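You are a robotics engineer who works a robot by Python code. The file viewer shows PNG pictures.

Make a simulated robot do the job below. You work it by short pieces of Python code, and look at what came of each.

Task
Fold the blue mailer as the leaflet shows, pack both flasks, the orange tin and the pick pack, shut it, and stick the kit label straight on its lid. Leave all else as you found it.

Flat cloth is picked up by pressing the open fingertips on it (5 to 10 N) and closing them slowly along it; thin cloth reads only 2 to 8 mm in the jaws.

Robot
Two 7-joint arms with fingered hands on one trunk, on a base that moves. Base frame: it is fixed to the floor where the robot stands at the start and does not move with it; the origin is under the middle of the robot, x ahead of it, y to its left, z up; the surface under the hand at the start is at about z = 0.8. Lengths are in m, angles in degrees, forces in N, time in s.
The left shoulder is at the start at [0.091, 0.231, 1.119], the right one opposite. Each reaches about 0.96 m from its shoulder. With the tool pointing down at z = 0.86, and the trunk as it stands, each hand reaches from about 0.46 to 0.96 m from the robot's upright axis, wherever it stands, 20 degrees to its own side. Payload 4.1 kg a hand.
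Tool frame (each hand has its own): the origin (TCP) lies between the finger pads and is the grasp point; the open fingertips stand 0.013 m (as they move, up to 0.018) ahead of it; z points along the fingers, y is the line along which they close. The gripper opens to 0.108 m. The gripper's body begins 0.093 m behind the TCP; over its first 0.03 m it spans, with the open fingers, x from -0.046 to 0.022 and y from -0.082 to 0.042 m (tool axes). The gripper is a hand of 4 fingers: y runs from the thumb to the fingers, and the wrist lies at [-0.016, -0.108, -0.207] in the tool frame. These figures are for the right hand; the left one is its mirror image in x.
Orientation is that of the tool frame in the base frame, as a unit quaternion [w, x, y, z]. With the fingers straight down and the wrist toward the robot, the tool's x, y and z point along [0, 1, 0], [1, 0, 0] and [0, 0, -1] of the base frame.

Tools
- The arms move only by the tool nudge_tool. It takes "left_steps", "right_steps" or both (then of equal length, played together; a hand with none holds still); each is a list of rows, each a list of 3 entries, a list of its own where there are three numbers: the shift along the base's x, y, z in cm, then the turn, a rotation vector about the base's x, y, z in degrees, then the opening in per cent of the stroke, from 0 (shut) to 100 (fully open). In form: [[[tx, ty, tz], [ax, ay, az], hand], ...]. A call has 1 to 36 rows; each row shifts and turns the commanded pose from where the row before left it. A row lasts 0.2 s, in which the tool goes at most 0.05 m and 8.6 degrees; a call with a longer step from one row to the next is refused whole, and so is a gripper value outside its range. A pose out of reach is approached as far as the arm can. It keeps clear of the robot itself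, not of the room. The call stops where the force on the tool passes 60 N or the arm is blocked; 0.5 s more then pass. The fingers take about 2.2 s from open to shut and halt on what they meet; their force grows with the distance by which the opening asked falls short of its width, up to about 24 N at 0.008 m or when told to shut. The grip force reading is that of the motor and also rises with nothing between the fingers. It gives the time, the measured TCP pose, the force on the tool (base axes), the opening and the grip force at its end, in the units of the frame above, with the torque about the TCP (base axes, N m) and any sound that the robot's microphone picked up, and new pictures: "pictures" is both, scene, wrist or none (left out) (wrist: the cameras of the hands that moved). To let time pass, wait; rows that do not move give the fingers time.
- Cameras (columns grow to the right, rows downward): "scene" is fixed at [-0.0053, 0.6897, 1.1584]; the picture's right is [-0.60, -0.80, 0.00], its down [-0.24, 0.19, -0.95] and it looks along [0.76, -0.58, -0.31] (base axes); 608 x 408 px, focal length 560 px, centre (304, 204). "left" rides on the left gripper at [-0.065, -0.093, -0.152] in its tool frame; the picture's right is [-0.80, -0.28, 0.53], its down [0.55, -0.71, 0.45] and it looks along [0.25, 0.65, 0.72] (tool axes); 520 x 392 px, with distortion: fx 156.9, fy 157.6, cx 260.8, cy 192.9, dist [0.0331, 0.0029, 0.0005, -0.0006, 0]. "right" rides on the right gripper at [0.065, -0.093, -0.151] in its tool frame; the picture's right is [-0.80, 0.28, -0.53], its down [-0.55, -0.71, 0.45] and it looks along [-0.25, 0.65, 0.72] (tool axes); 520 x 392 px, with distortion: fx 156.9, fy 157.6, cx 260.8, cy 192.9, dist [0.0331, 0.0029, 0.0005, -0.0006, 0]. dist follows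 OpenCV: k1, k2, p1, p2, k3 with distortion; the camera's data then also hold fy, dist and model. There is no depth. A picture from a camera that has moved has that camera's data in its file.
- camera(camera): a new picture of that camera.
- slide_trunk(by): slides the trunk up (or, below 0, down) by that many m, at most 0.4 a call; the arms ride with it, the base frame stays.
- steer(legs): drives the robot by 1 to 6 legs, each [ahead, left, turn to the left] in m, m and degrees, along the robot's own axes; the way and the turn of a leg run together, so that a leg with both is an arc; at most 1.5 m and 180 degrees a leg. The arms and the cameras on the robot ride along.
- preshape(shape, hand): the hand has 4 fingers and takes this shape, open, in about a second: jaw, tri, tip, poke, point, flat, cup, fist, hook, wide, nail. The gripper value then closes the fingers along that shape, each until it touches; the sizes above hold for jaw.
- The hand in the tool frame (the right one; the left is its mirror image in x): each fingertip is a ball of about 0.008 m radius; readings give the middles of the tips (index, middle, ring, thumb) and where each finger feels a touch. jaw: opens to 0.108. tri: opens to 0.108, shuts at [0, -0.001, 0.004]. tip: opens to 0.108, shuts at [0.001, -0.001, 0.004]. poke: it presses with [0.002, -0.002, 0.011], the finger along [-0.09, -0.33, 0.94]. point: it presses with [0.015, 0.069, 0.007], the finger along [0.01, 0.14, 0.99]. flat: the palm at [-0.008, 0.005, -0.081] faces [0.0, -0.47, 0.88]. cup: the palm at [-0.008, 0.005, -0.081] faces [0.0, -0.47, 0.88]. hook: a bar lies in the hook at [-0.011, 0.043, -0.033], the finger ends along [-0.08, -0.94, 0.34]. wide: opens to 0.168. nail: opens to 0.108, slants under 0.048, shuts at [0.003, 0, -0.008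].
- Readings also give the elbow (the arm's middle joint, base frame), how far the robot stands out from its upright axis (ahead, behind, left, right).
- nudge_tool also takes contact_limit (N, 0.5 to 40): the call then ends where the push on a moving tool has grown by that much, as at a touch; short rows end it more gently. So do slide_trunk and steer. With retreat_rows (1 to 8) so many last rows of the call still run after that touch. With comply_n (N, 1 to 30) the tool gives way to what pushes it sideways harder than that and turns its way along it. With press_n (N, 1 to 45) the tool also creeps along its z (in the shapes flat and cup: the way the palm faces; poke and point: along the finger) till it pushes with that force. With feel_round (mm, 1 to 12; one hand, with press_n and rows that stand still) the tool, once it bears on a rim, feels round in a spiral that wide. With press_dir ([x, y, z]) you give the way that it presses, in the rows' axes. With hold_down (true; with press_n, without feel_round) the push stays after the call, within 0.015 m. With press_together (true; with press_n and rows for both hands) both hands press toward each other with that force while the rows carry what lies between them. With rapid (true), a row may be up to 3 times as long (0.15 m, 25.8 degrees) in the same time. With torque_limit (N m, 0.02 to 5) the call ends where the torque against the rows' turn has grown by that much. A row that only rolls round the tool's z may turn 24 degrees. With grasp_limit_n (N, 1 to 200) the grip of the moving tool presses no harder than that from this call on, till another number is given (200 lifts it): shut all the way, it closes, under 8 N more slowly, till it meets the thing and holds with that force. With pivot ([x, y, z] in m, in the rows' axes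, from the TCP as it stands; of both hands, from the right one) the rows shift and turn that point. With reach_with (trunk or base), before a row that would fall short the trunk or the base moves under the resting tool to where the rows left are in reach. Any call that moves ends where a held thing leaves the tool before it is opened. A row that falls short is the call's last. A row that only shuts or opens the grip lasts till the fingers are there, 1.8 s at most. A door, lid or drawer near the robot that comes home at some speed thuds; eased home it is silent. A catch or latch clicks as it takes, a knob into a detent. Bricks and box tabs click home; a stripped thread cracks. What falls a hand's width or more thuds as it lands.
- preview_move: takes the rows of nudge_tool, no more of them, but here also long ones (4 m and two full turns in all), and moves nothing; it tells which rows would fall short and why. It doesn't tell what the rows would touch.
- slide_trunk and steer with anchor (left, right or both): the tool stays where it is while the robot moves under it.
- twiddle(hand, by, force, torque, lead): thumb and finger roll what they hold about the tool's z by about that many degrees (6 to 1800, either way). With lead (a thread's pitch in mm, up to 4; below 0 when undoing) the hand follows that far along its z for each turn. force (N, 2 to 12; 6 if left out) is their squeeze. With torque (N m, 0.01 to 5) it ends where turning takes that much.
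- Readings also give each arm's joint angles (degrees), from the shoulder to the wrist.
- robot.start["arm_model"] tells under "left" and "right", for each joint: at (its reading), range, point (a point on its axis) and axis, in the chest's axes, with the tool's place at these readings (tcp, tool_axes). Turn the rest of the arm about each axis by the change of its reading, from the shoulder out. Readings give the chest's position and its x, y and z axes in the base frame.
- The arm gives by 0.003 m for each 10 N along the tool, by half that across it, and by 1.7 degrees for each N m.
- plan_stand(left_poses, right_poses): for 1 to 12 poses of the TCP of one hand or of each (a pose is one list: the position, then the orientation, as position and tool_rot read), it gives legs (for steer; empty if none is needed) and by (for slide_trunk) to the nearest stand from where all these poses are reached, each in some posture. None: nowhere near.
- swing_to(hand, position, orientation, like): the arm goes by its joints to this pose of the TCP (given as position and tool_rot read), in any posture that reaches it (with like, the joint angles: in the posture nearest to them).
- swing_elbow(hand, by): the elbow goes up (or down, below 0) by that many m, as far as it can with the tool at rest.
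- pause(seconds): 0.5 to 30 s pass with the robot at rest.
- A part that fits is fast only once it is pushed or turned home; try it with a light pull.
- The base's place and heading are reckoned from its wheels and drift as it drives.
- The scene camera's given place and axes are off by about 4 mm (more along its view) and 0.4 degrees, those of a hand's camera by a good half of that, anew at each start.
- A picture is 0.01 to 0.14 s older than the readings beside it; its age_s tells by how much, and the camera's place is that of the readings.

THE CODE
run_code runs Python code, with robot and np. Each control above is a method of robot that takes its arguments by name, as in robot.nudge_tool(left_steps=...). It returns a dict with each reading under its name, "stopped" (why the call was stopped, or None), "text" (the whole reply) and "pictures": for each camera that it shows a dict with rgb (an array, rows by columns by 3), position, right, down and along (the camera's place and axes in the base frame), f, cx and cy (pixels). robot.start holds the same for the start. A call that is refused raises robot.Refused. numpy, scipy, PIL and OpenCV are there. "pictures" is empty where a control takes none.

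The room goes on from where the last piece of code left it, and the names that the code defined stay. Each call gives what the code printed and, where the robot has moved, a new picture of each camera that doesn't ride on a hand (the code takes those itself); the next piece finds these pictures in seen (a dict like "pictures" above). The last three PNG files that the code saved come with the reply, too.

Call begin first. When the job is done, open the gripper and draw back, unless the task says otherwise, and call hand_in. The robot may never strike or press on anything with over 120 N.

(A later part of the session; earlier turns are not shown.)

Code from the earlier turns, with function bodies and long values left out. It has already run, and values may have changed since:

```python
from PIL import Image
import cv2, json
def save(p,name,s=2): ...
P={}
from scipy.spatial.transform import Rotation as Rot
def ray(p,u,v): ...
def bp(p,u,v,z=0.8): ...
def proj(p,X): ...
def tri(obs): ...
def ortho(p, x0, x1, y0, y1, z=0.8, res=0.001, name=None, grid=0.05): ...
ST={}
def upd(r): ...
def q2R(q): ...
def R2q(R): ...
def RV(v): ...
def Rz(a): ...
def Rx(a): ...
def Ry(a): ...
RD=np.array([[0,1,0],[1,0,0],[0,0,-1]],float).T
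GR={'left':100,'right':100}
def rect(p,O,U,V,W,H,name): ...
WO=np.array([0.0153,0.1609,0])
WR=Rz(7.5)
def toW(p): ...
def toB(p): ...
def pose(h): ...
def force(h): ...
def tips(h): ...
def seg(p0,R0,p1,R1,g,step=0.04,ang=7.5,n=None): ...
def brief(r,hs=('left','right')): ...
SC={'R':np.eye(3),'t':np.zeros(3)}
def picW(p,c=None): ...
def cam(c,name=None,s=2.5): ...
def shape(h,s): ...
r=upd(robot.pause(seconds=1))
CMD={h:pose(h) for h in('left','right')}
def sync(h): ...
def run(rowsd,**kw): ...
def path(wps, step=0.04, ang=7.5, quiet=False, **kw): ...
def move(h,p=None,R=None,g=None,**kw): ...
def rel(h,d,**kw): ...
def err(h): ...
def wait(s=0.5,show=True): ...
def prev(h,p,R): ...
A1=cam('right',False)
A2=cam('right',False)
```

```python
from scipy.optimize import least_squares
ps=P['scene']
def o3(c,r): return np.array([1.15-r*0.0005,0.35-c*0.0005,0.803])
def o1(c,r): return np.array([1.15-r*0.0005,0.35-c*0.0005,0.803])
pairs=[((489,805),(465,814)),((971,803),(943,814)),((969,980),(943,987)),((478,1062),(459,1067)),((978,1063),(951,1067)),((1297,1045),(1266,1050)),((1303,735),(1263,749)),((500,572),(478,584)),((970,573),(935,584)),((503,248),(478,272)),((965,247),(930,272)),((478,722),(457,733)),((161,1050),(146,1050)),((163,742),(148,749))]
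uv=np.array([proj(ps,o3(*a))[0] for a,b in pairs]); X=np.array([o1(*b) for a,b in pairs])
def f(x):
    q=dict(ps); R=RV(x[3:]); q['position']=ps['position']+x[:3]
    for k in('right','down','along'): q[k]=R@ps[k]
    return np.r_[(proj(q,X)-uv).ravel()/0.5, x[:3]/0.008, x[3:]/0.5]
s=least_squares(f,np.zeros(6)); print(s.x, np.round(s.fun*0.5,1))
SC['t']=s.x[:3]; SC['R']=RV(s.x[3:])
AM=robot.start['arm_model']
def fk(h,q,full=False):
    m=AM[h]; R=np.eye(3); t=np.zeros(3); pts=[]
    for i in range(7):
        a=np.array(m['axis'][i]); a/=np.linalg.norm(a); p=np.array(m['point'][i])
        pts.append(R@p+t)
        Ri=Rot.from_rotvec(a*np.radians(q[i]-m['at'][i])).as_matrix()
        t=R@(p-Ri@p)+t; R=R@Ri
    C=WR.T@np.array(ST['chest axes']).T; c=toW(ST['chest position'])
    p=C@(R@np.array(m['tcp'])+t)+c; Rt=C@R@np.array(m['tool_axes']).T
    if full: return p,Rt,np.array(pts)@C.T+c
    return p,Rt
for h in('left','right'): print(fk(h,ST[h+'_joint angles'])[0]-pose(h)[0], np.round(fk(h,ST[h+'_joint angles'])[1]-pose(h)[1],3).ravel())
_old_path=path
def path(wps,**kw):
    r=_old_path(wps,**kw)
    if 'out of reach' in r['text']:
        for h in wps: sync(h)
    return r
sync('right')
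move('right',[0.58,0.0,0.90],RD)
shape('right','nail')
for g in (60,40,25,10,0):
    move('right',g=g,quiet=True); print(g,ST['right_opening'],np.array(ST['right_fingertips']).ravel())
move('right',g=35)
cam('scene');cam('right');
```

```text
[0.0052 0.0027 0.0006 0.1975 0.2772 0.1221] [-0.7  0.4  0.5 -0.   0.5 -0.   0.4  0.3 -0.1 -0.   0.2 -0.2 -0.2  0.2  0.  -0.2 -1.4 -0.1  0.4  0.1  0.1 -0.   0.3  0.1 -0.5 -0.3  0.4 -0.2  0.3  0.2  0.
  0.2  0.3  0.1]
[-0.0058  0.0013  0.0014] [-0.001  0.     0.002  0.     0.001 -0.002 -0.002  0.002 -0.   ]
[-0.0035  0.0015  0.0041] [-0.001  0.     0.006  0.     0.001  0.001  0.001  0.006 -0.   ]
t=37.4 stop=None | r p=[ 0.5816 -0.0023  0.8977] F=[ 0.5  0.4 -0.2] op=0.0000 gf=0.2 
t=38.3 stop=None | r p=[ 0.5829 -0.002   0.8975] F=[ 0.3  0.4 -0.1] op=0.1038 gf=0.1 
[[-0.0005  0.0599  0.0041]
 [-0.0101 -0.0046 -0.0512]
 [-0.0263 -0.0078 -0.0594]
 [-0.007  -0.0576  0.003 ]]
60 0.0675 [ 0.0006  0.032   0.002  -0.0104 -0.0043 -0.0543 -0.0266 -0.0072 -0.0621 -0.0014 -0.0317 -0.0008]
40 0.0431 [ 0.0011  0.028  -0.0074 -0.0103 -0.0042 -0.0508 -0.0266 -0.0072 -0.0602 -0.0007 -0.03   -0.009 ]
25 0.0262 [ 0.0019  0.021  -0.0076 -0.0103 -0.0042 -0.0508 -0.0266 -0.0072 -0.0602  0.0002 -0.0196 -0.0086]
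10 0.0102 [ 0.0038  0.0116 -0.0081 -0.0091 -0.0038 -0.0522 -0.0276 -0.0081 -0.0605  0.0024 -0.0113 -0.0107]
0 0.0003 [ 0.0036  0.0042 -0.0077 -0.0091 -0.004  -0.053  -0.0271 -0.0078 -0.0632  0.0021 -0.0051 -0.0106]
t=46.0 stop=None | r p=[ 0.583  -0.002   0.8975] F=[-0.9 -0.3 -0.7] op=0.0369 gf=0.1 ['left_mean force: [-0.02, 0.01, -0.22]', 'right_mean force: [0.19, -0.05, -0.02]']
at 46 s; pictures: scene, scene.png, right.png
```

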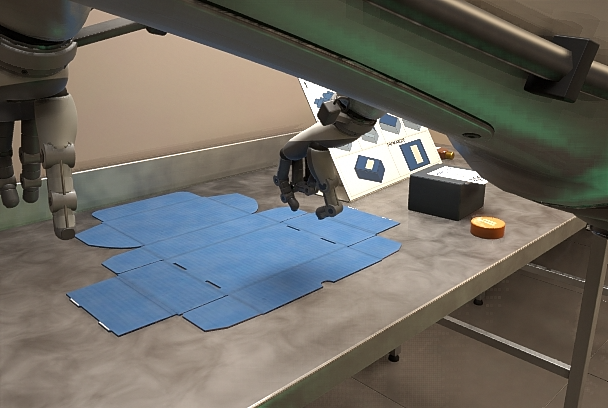

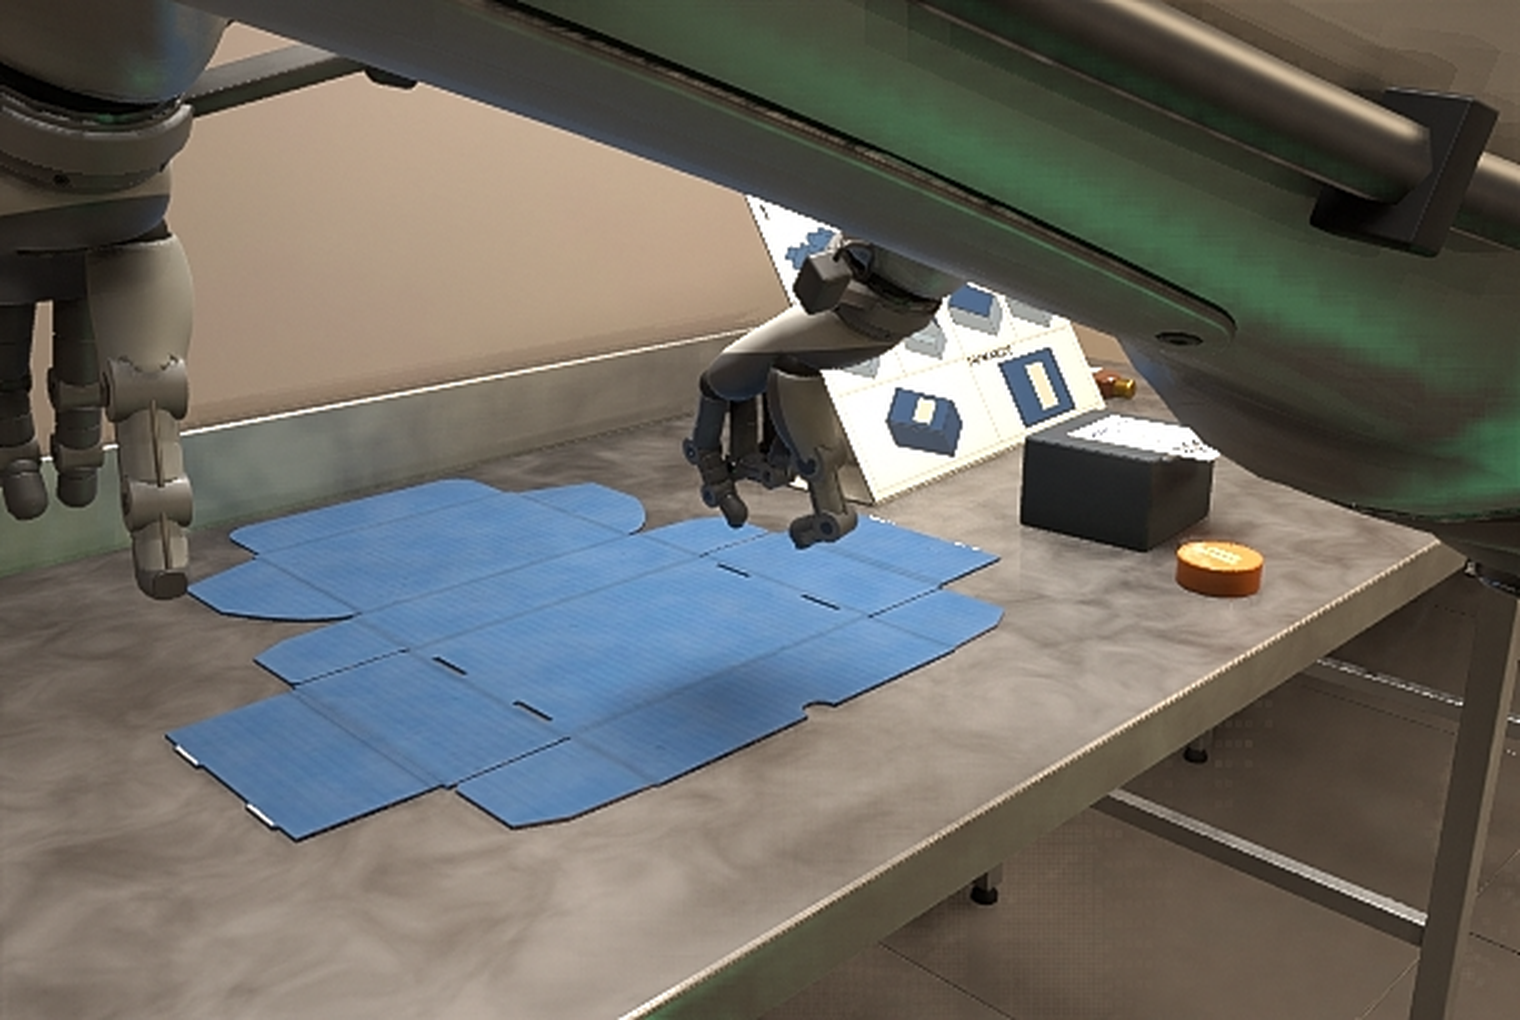

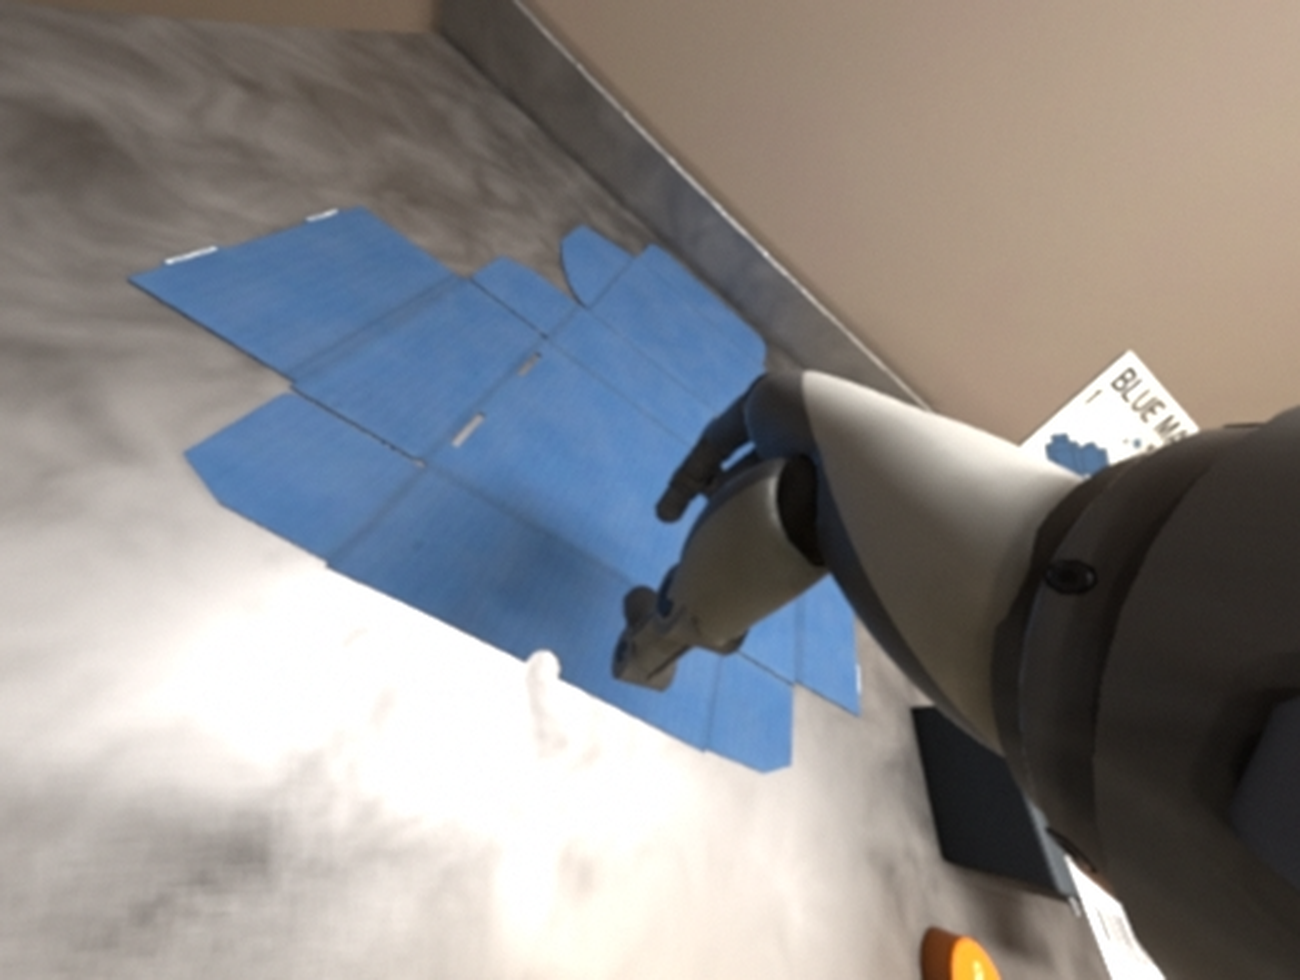

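```python
r=upd(robot.slide_trunk(by=0.14)); brief(r); sync('left'); sync('right')
shape('left','poke')
move('right',[0.52,-0.10,0.90],RD)
RLh=Rz(-45)@RD
move('left',[0.745,0.07,0.90],RLh)
move('left',[0.745,0.07,0.83],RLh)
print(ST['left_joint angles'],ST['right_joint angles'],toW(ST['left_elbow']),toW(ST['right_elbow']))
cam('scene');
```

```text
t=48.4 stop=None | l p=[0.5482 0.3625 1.1401] F=[ 0.4 -1.  -0.2] op=0.1078 gf=0.0 | r p=[ 0.5818 -0.0019  1.0387] F=[ 0.9 -0.4  1.1] op=0.0374 gf=0.0 
t=50.0 stop=None | l p=[0.5477 0.3624 1.141 ] F=[ 0.5 -0.3 -0.7] op=0.0000 gf=0.0 
[[-0.0024  0.0057  0.0058]
 [ 0.0095 -0.0031 -0.0457]
 [ 0.0269 -0.0075 -0.0535]
 [-0.0066  0.0002 -0.0433]]
t=51.6 stop=None | r p=[ 0.5206 -0.0973  0.9004] F=[ 0.3 -0.2 -0.7] op=0.0374 gf=0.1 
t=54.1 stop=None | l p=[0.7119 0.1157 0.9398] F=[-0.4 -0.2  0.4] op=0.0000 gf=0.1 ['left hand out of reach, approached as far as the arm can: row 10 (row 10: joint 7 at its end (1 is at the shoulder); short by 0.031 m and 3.0 degrees)']
t=54.8 stop=None | l p=[0.7136 0.1138 0.9323] F=[ 0.2 -0.   0.2] op=0.0000 gf=0.1 ['left hand out of reach, approached as far as the arm can: row 1 (row 1: joint 7 at its end (1 is at the shoulder); short by 0.021 m and 2.0 degrees)']
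[78.9, 51.2, -87.4, 78.7, -91.8, 35.3, -171.5] [96.6, 45.3, -127.5, 134.6, 24.1, -68.0, 135.1] [0.4213 0.4302 1.2442] [ 0.4394 -0.3766  1.3216]
at 55 s; pictures: scene, scene.png
```

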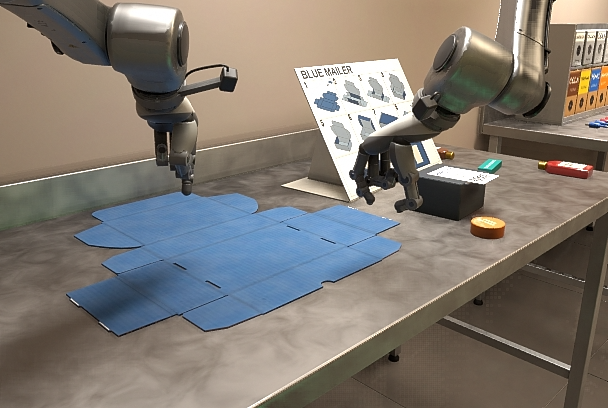

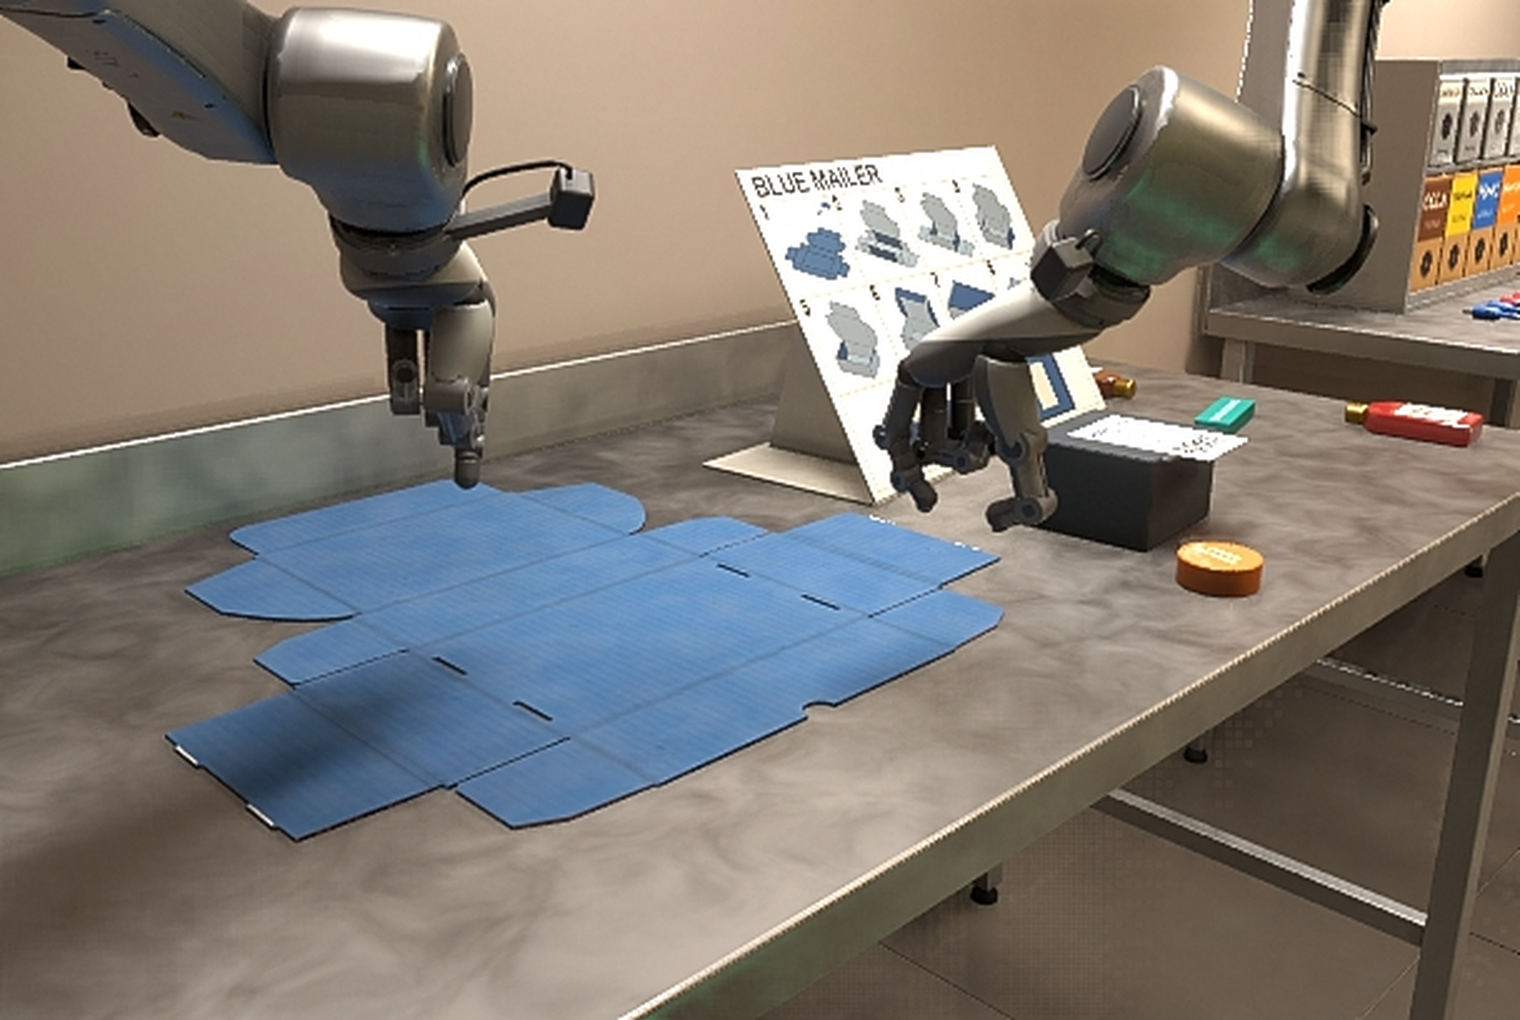

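```python
def ik(h,p,R,q0,w=0.02):
    rg=np.array(AM[h]['range'],float); q0=np.clip(q0,rg[:,0]+1,rg[:,1]-1)
    def f(q):
        a,B=fk(h,q); return np.r_[(a-p)*1000,np.degrees(Rot.from_matrix(B@R.T).as_rotvec())*3,(q-q0)*w]
    s=least_squares(f,q0,bounds=(rg[:,0],rg[:,1])); return s.x,np.linalg.norm(s.fun[:6])
def swing(h,p,R,like=None):
    kw={} if like is None else {'like':[float(x) for x in like]}
    r=upd(robot.swing_to(hand=h,position=[float(x) for x in toB(p)],orientation=R2q(WR@R),**kw)); CMD[h]=(np.array(p,float),R); brief(r,(h,)); print(ST[h+'_joint angles']); return r
move('left',[0.65,0.25,1.08],Rz(-25)@RD)
q,e=ik('left',*CMD['left'],[80,55,-85,100,80,-50,30]); print(q,e)
swing('left',*CMD['left'],like=q)
print(err('left'))
```

```text
t=56.8 stop=None | l p=[0.6516 0.2524 1.0784] F=[-0.9  0.3  0. ] op=0.0000 gf=0.1 
[ 80.8459  77.5678 -79.6203 119.6599  70.576  -50.5497  44.9478] 0.008796465722454539
t=60.8 stop=None | l p=[0.6502 0.2497 1.0796] F=[-0.2  0.2  0.4] op=0.0000 gf=0.1 
[81.3, 78.5, -80.0, 120.8, 70.2, -50.3, 45.9]
(array([ 0.0002, -0.0003, -0.0004]), array([-0.3012, -0.1652,  0.1862]))
at 61 s; pictures: scene
```

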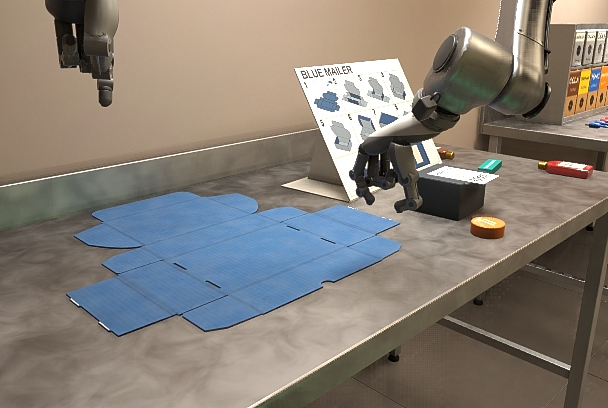

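```python
Z0=[[0,0,0],[0,0,0]]
def still(h,n=3,quiet=False,**kw):
    r=run({h:[[[0,0,0],[0,0,0],float(GR[h])]]*n},**kw)
    if 'press_n' in kw or r['stopped']: sync(h)
    if not quiet: brief(r,(h,))
    return r
def touchW(h):
    t=ST.get(h+'_touch'); p,R=pose(h)
    return t
_upd=upd
def upd(r):
    for h in('left','right'):
        if h+'_position' in r: ST.pop(h+'_touch',None)
    return _upd(r)
move('left',[0.745,0.07,0.90],RLh)
move('left',[0.745,0.07,0.825],RLh)
move('left',[0.745,0.07,0.805],RLh,contact_limit=3,step=0.004)
still('left',6,press_n=8,hold_down=True)
Rn=Ry(-8)@RD
move('right',[0.555,-0.05,0.83],Rn)
move('right',[0.555,-0.05,0.79],Rn,contact_limit=2,step=0.003)
print(tips('right'),ST.get('right_touch'))
def zoom(p,X,half=70,name='z.png',s=8):
    u,v=proj(p,X)[0]; im=Image.fromarray(p['rgb']).crop((int(u-half*1.3),int(v-half),int(u+half*1.3),int(v+half))); im=im.resize((int(im.width*s),int(im.height*s)),Image.LANCZOS); im.save(name)
zoom(cam('scene',False),[0.56,-0.05,0.83]); cam('right');
```

```text
t=62.7 stop=None | l p=[0.7456 0.0692 0.8951] F=[0.  0.1 0.9] op=0.0000 gf=0.1 
t=64.0 stop=None | l p=[0.7437 0.0735 0.8227] F=[-0.   0.7 -1.4] op=0.0000 gf=0.0 
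t=65.3 stop=stopped in row 4 (left hand): the force on the tool changed by as much as was asked; the commanded pose now lies on the row's line, as far along as the tool got | l p=[0.7441 0.0705 0.8141] F=[1.4 0.3 0.8] op=0.0000 gf=0.1 ["stopped in row 4 (left hand): the force on the tool changed by as much as was asked; the commanded pose now lies on the row's line, as far along as the tool got"]
t=67.0 stop=None | l p=[0.7439 0.0705 0.8136] F=[ 0.3 -0.8  8.3] op=0.0000 gf=0.0 ['left_mean force: [0.88, -0.29, 7.21]', 'left_still pressing with: 8', 'left_touch: [[-0.0062, 0.0031, 0.0102], -, -, -]', 'right_mean force: [0.07, 0.01, -0.19]']
t=68.1 stop=None | r p=[ 0.5551 -0.049   0.8286] F=[ 1.4  0.5 -0.1] op=0.0374 gf=0.1 ['left_still pressing with: 8', 'left_touch: [[-0.0046, 0.0033, 0.0119], -, -, -]']
t=70.9 stop=stopped in row 11 (right hand): the force on the tool changed by as much as was asked; the commanded pose now lies on the row's line, as far along as the tool got | r p=[ 0.5563 -0.0501  0.8039] F=[ 0.6 -0.5  0.5] op=0.0374 gf=0.0 ['left_still pressing with: 8', 'left_touch: [[-0.0071, -0.008, 0.0078], -, -, -]', 'right_touch: [-, -, -, [0.0032, -0.023, 0.0001]]', "stopped in row 11 (right hand): the force on the tool changed by as much as was asked; the commanded pose now lies on the row's line, as far along as the tool got"]
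[[ 0.5803 -0.0489  0.8153]
 [ 0.5455 -0.0588  0.8544]
 [ 0.5408 -0.0769  0.8611]
 [ 0.5286 -0.0505  0.8091]] [None, None, None, [0.0032, -0.023, 0.0001]]
at 71 s; pictures: scene, z.png, right.png
```

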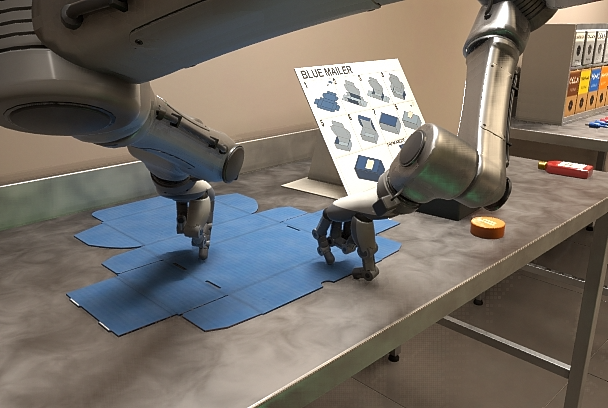

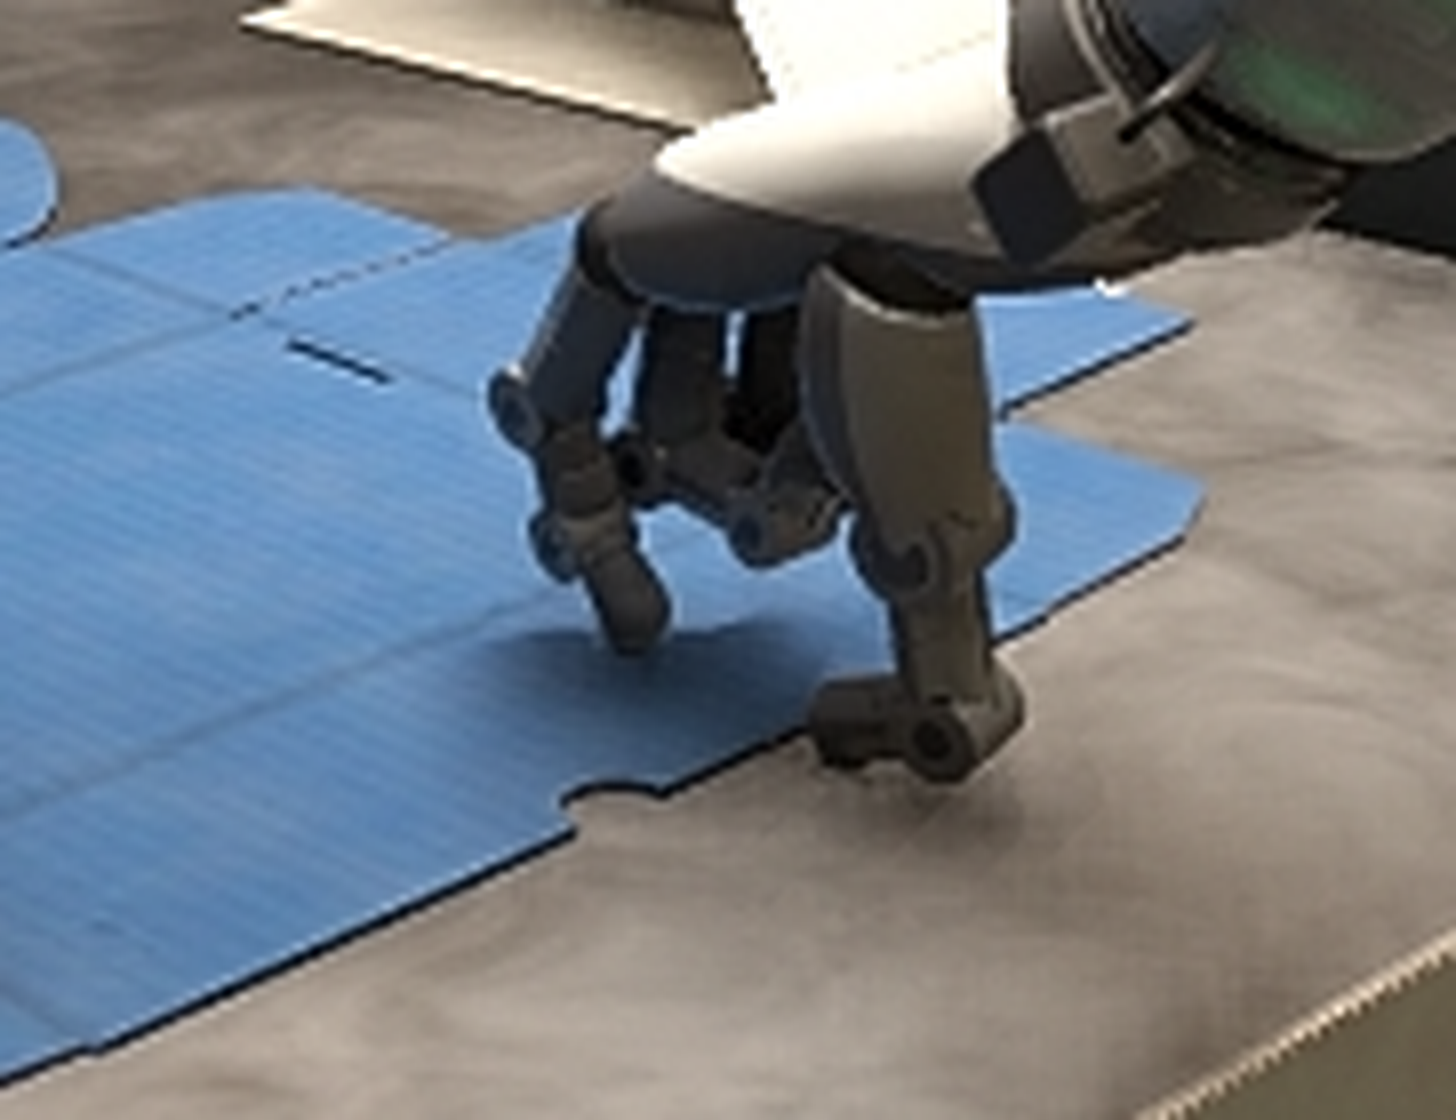

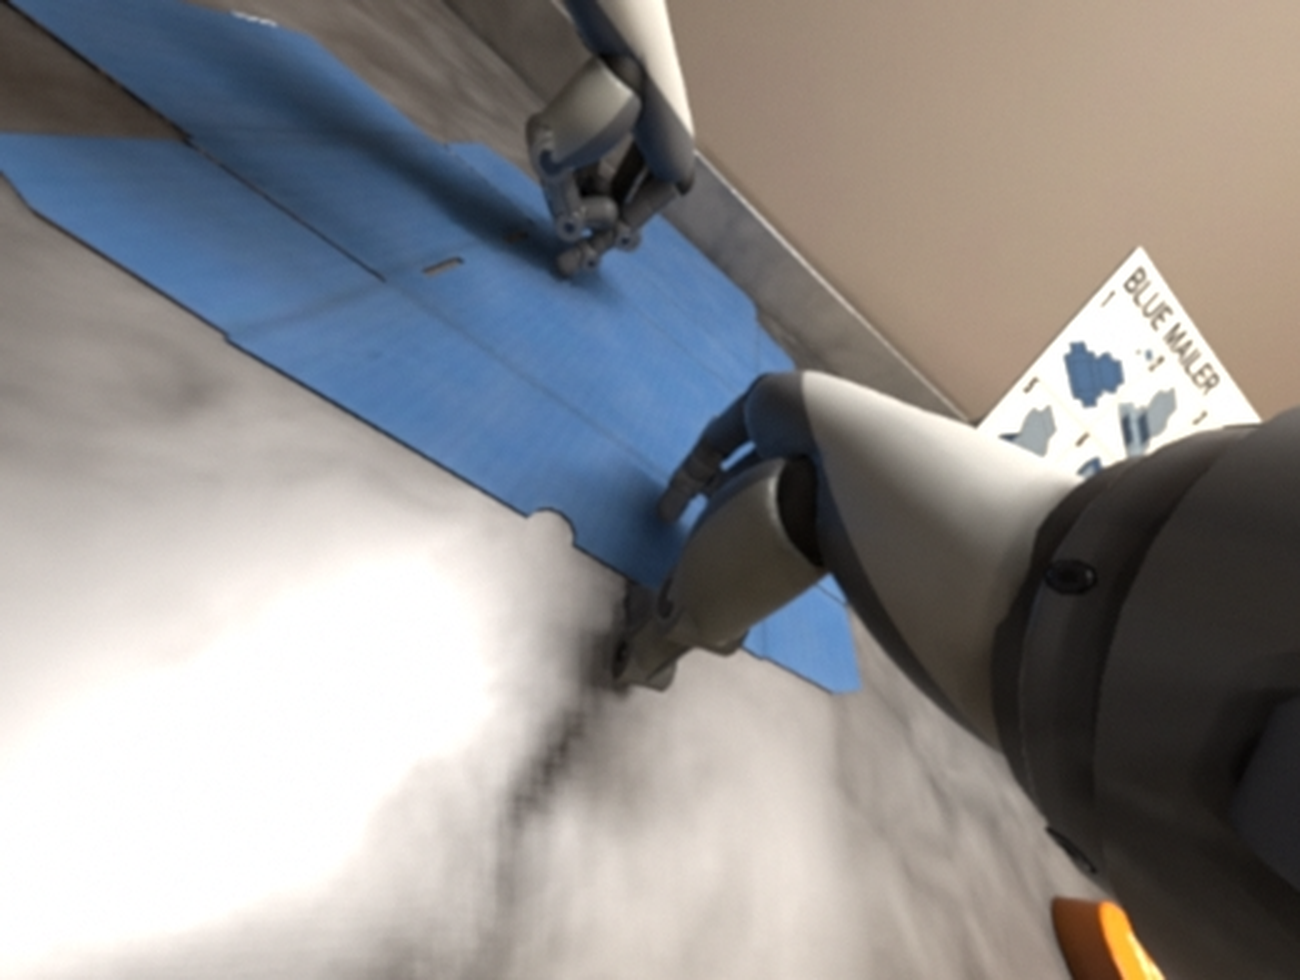

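```python
def W3(v): return [float(x) for x in WR@np.array(v,float)]
def tch(h):
    t=ST.get(h+'_touch'); p,R=pose(h)
    return None if t is None else [None if a is None else np.round(p+R@np.array(a),4) for a in t]
def brief(r,hs=('left','right')):
    st=r.get('stopped'); s='t=%.1f %s'%(r.get('time',-1),('STOP '+st[:70]) if st else '')
    for h in hs:
        F=WR.T@np.array(r[h+'_mean force']) if h+'_mean force' in r else force(h)
        s+=' | %s p=%s F=%s op=%.4f gf=%.1f'%(h[0],pose(h)[0],np.round(F,1),ST[h+'_opening'],ST[h+'_grip_force'])
        if ST.get(h+'_touch'): s+=' tch='+str([None if a is None else [float(x) for x in a] for a in tch(h)])
    std=('position','tool_rot','contact_force','torque','opening','grip_force','shape','fingertips','joint angles','elbow','touch','mean force','still pressing with')
    known=('time','trunk travel','robot x','stands out','chest','left joints allow','right joints allow','stopped in row')+tuple(a+'_'+b+':' for a in('left','right') for b in std)
    ex=[l for l in r['text'].split('\n') if l.strip() and not l.startswith(known)]
    print(s, ex if ex else '')
for i in range(5):
    r=rel('right',[0.004,0,0],step=0.001,press_n=2,press_dir=[0,0,-1])
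    print(tips('right')[3])
    if abs(force('right')[0])>6: break
zoom(cam('scene',False),[0.56,-0.05,0.83]);
```

```text
t=72.4  | r p=[ 0.5592 -0.0489  0.8041] F=[-1.3  0.3  2.3] op=0.0374 gf=0.1 tch=[None, None, None, [0.5357, -0.0448, 0.8]] 
[ 0.5314 -0.0493  0.8093]
t=73.9  | r p=[ 0.564  -0.0486  0.8049] F=[-0.8 -0.2  1.3] op=0.0372 gf=0.1 tch=[None, None, None, [0.5415, -0.0461, 0.8007]] 
[ 0.5362 -0.049   0.8101]
t=75.4  | r p=[ 0.566  -0.0489  0.8027] F=[-4.4 -1.8  2.9] op=0.0392 gf=0.1 tch=[None, None, None, [0.5409, -0.0506, 0.7998]] 
[ 0.5362 -0.0498  0.8081]
t=76.9  | r p=[ 0.5689 -0.0505  0.8041] F=[-4.5 -1.   0.8] op=0.0370 gf=0.0 tch=[None, None, None, [0.5465, -0.0537, 0.8003]] 
[ 0.5391 -0.0511  0.8091]
t=78.4  | r p=[ 0.5728 -0.0504  0.8035] F=[-7.1 -1.6  4.5] op=0.0373 gf=0.1 tch=[None, None, None, [0.5511, -0.0522, 0.801]] 
[ 0.5449 -0.0512  0.8095]
at 78 s; pictures: scene, z.png
```

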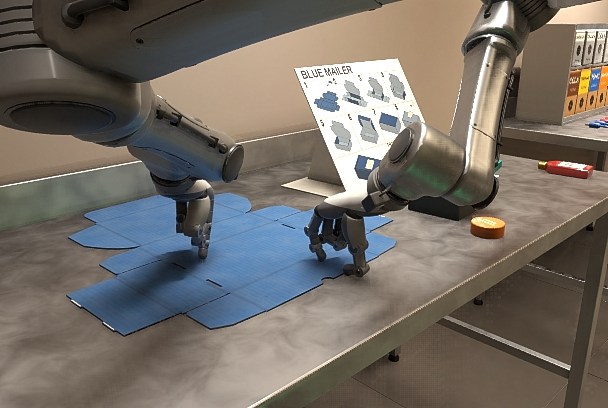

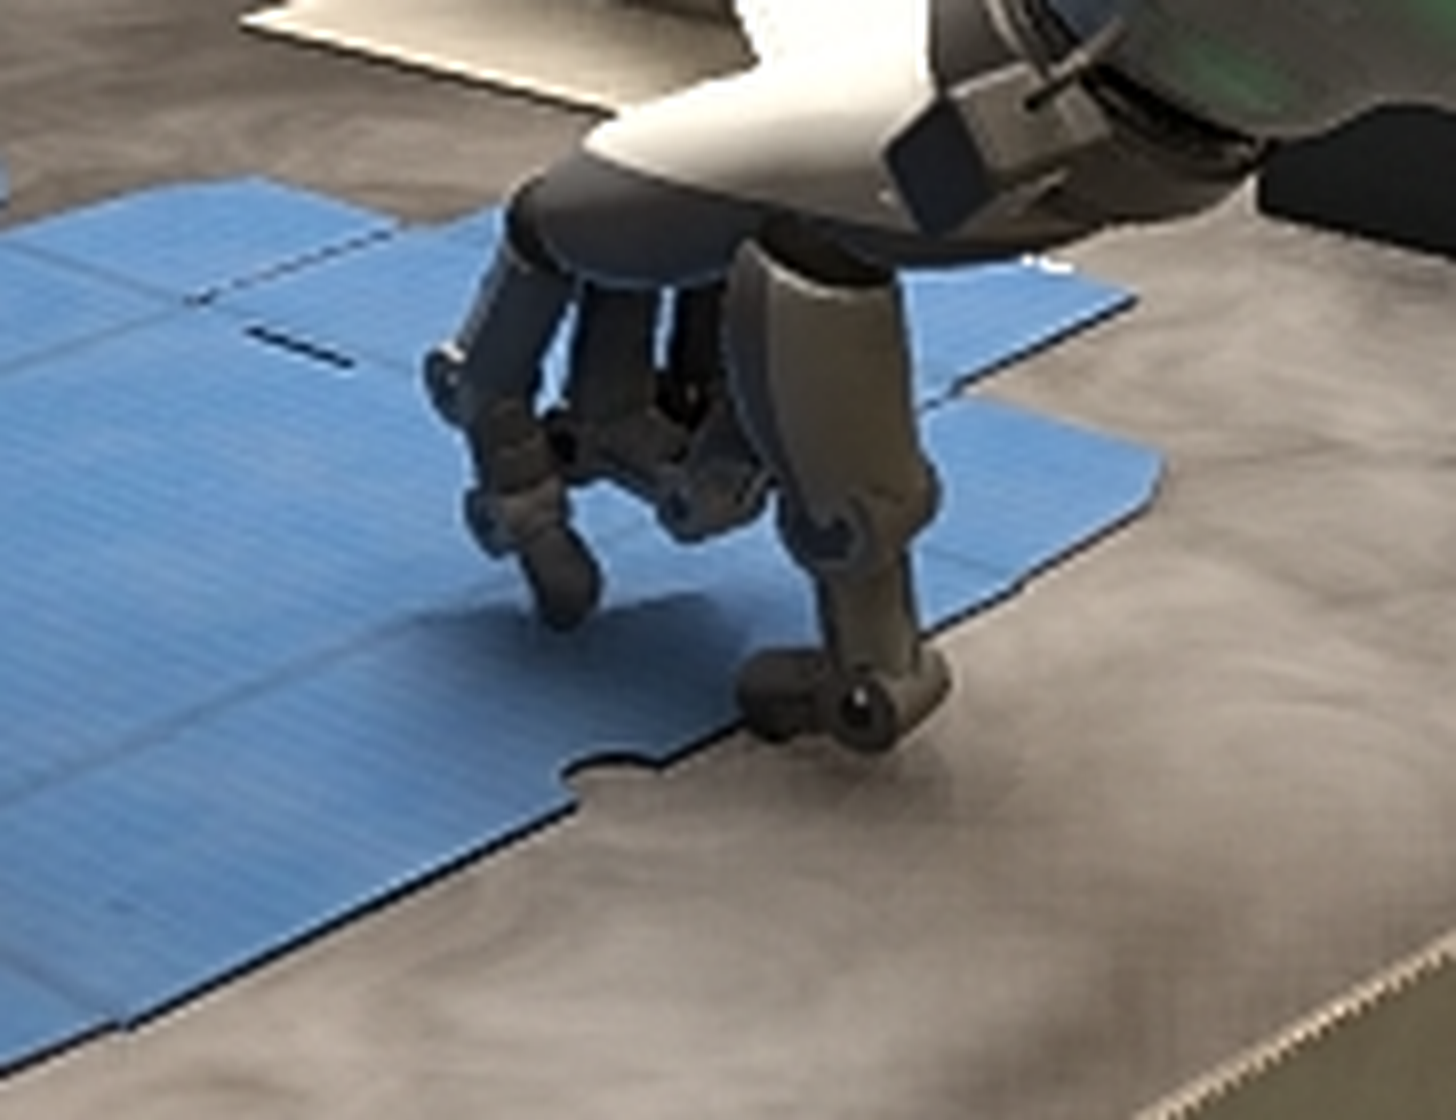

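```python
for i in range(4):
    r=rel('right',[0.0005,0,0.004],step=0.001)
    r=still('right',3)
    print(tips('right')[3])
zoom(cam('scene',False),[0.56,-0.05,0.83]);
```

```text
t=79.6  | r p=[ 0.5735 -0.0492  0.8068] F=[-3.5 -1.5 -0.9] op=0.0367 gf=0.1 tch=[None, None, None, [0.5519, -0.055, 0.8041]] 
t=80.4  | r p=[ 0.5735 -0.0492  0.8069] F=[-3.4 -1.1 -0.9] op=0.0379 gf=0.1 tch=[None, None, None, [0.5519, -0.0553, 0.8048]] 
[ 0.5454 -0.0504  0.812 ]
t=81.9  | r p=[ 0.5754 -0.0494  0.8105] F=[0.4 0.2 0.4] op=0.0344 gf=0.1 
t=83.0  | r p=[ 0.5756 -0.0494  0.8106] F=[-0.1  0.2  0. ] op=0.0374 gf=0.0 
[ 0.5473 -0.0506  0.8162]
t=84.3  | r p=[ 0.5761 -0.0499  0.8135] F=[-0.  -0.2 -0.9] op=0.0374 gf=0.1 
t=85.0  | r p=[ 0.576  -0.0498  0.8134] F=[-0.3  0.1  0.1] op=0.0374 gf=0.0 
[ 0.5477 -0.051   0.819 ]
t=86.3  | r p=[ 0.5777 -0.0493  0.8191] F=[-0.4 -0.7  0.2] op=0.0374 gf=0.0 
t=87.0  | r p=[ 0.5777 -0.0493  0.819 ] F=[-0.2 -0.2 -0. ] op=0.0374 gf=0.0 
[ 0.5494 -0.0505  0.8246]
at 87 s; pictures: scene, z.png
```

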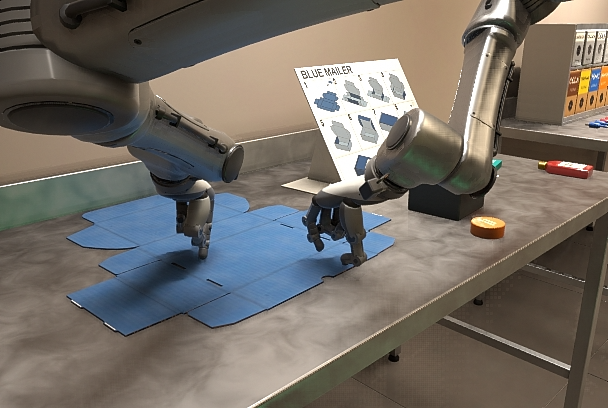

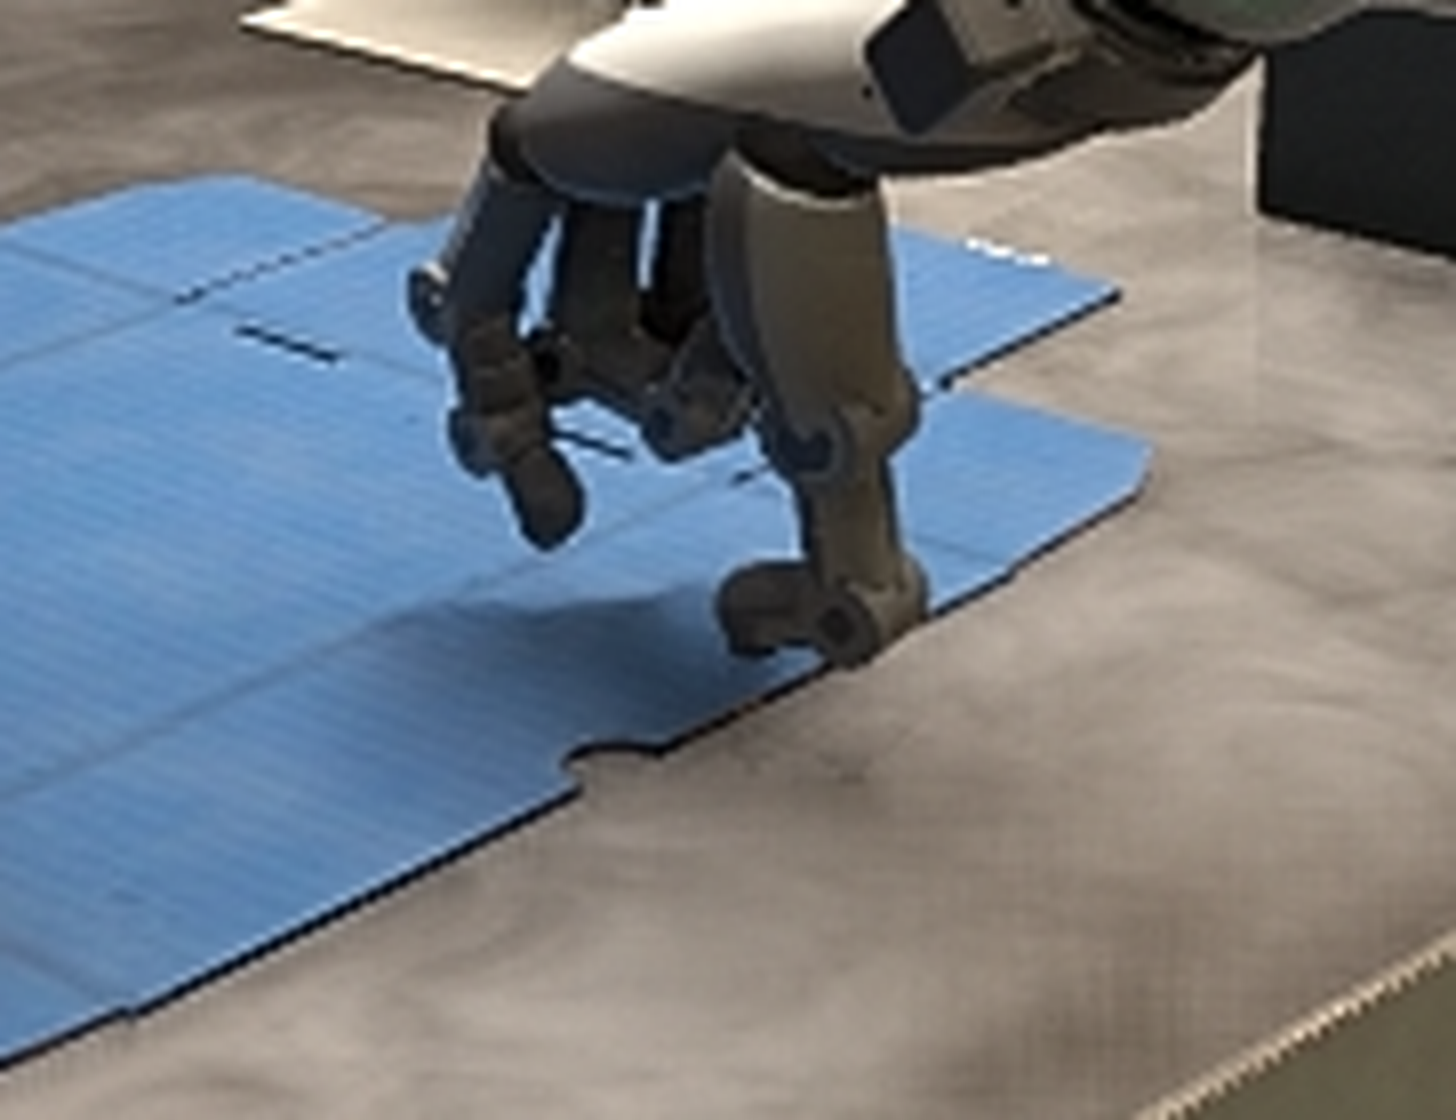

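```python
def T4(R=np.eye(3),t=(0,0,0)):
    M=np.eye(4);M[:3,:3]=R;M[:3,3]=t;return M
BX={'x':0.700,'y':-0.0025,'yaw':0.0,'z':0.8025}
AN=dict(F=0,B=0,FL=0,FR=0,BL=0,BR=0,SL=0,SR=0,IL=0,IR=0,L=0,WL=0,WR=0,T=0)
def frames(bx=None,an=None):
    bx=bx or BX; an=an or AN
    # each panel frame: x away from hinge, y along hinge, z inner normal
    B0=T4(Rz(bx['yaw'])@Ry(bx.get('pitch',0))@Rx(bx.get('roll',0)),(bx['x'],bx['y'],bx['z'])); F={'base':B0}
    def ch(par,t,yaw,a): return F[par]@T4(Rz(yaw),t)@T4(Ry(-a))
    F['F']=ch('base',(-0.081,0,0),180,an['F']); F['B']=ch('base',(0.081,0,0),0,an['B'])
    F['FL']=ch('F',(0,-0.123,0),-90,an['FL']); F['FR']=ch('F',(0,0.123,0),90,an['FR'])
    F['BL']=ch('B',(0,0.123,0),90,an['BL']); F['BR']=ch('B',(0,-0.123,0),-90,an['BR'])
    F['L']=ch('B',(0.076,0,0),0,an['L']); F['T']=ch('L',(0.158,0,0),0,an['T'])
    F['WL']=ch('L',(0,0.114,0),90,an['WL']); F['WR']=ch('L',(0,-0.114,0),-90,an['WR'])
    for s,sg in(('L',1),('R',-1)):
        F['S'+s]=ch('base',(0,sg*0.1255,0),sg*90,an['S'+s])
        F['P'+s]=ch('S'+s,(0.0765,0,0),0,an['I'+s]/2); F['I'+s]=ch('P'+s,(0.007,0,0),0,an['I'+s]/2)
    return F
ear=np.array([(0,0.004),(0.073,0.004),(0.076,0.008),(0.076,0.057),(0.053,0.069),(0,0.074)])
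wing=np.array([(0,0.002),(0.018,0.008),(0.045,0.035),(0.067,0.072),(0.067,0.13),(0,0.153)])
def rc(a,b): return np.array([(0,-b),(a,-b),(a,b),(0,b)])
PG={'base':np.array([(-.081,-.1255),(.081,-.1255),(.081,.1255),(-.081,.1255)]),'F':np.array([(0,-.123),(.076,-.123),(.076,-.011),(.066,-.006),(.066,.006),(.076,.011),(.076,.123),(0,.123)]),'B':rc(.076,.123),
 'FL':ear,'FR':ear*[1,-1],'BL':ear*[1,-1],'BR':ear,'L':rc(.158,.114),'WL':wing*[1,-1],'WR':wing,
 'T':np.array([(0,-.11),(.05,-.11),(.064,-.104),(.07,-.09),(.07,.09),(.064,.104),(.05,.11),(0,.11)])}
for s in'LR':
    PG['S'+s]=rc(.0765,.081); PG['P'+s]=rc(.007,.079); PG['I'+s]=np.array([(0,-.079),(.071,-.0755),(.071,.0755),(0,.079)])
def pt(k,a,b,c=0,bx=None,an=None): return (frames(bx,an)[k]@np.array([a,b,c,1]))[:3]
def overlay(p,name='ov.png',s=3,box=None,draw=True,extra=None):
    if box is None: box=(0,0,p['rgb'].shape[1],p['rgb'].shape[0])
    im=Image.fromarray(p['rgb']).crop(box); im=np.array(im.resize((int(im.width*s),int(im.height*s)),Image.LANCZOS))
    def px(X): return (proj(p,X)+0.5-np.array(box[:2]))*s-0.5
    if draw:
        F=frames()
        for k,g in PG.items():
            g=np.r_[g,g[:1]]; G=np.concatenate([np.linspace(g[i],g[i+1],6) for i in range(len(g)-1)])
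            X=(np.c_[G,np.zeros(len(G)),np.ones(len(G))]@F[k].T)[:,:3]
            ok=((X-p['position'])@p['along'])>0.03
            U=px(X)
            for i in range(len(U)-1):
                if ok[i] and ok[i+1] and np.abs(U[i:i+2]).max()<5000: cv2.line(im,tuple(int(v) for v in U[i]),tuple(int(v) for v in U[i+1]),(255,230,0),1,cv2.LINE_AA)
    if extra is not None:
        for u in px(extra): cv2.circle(im,(int(u[0]),int(u[1])),4,(255,0,0),-1)
    Image.fromarray(im).save(name)
    return dict(p=p,s=s,box=box)
def fit(obs,free):
    # obs: (view, panel,a,b, U,V) with U,V in the saved picture
    def setx(x):
        bx=dict(BX);an=dict(AN)
        for k,v in zip(free,x):
            if k in AN: an[k]=v
            else: bx[k]=v/1000 if k in 'xyz' else v
        return bx,an
    x0=np.array([AN[k] if k in AN else (BX[k]*1000 if k in'xyz' else BX.get(k,0)) for k in free],float)
    def f(x):
        bx,an=setx(x); o=[]
        for V,k,a,b,U,W in obs:
            uv=(np.array([U,W])+0.5)/V['s']-0.5+np.array(V['box'][:2])
            o+=list(proj(V['p'],pt(k,a,b,0,bx,an))[0]-uv)
        return np.r_[o,(x-x0)*0.002]
    s=least_squares(f,x0); bx,an=setx(s.x); BX.update(bx);AN.update(an)
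    print({k:round(float(v),1) for k,v in zip(free,s.x)},'res',np.round(s.fun[:2*len(obs)],1))
rel('right',[-0.05,-0.05,0.06])
SB=(40,130,460,400)
V=overlay(cam('scene',False),box=SB,s=3.5)
```

```text
t=88.5  | r p=[ 0.5276 -0.0996  0.8786] F=[-0.2 -0.3 -1.2] op=0.0374 gf=0.0
at 89 s; pictures: scene, ov.png
```

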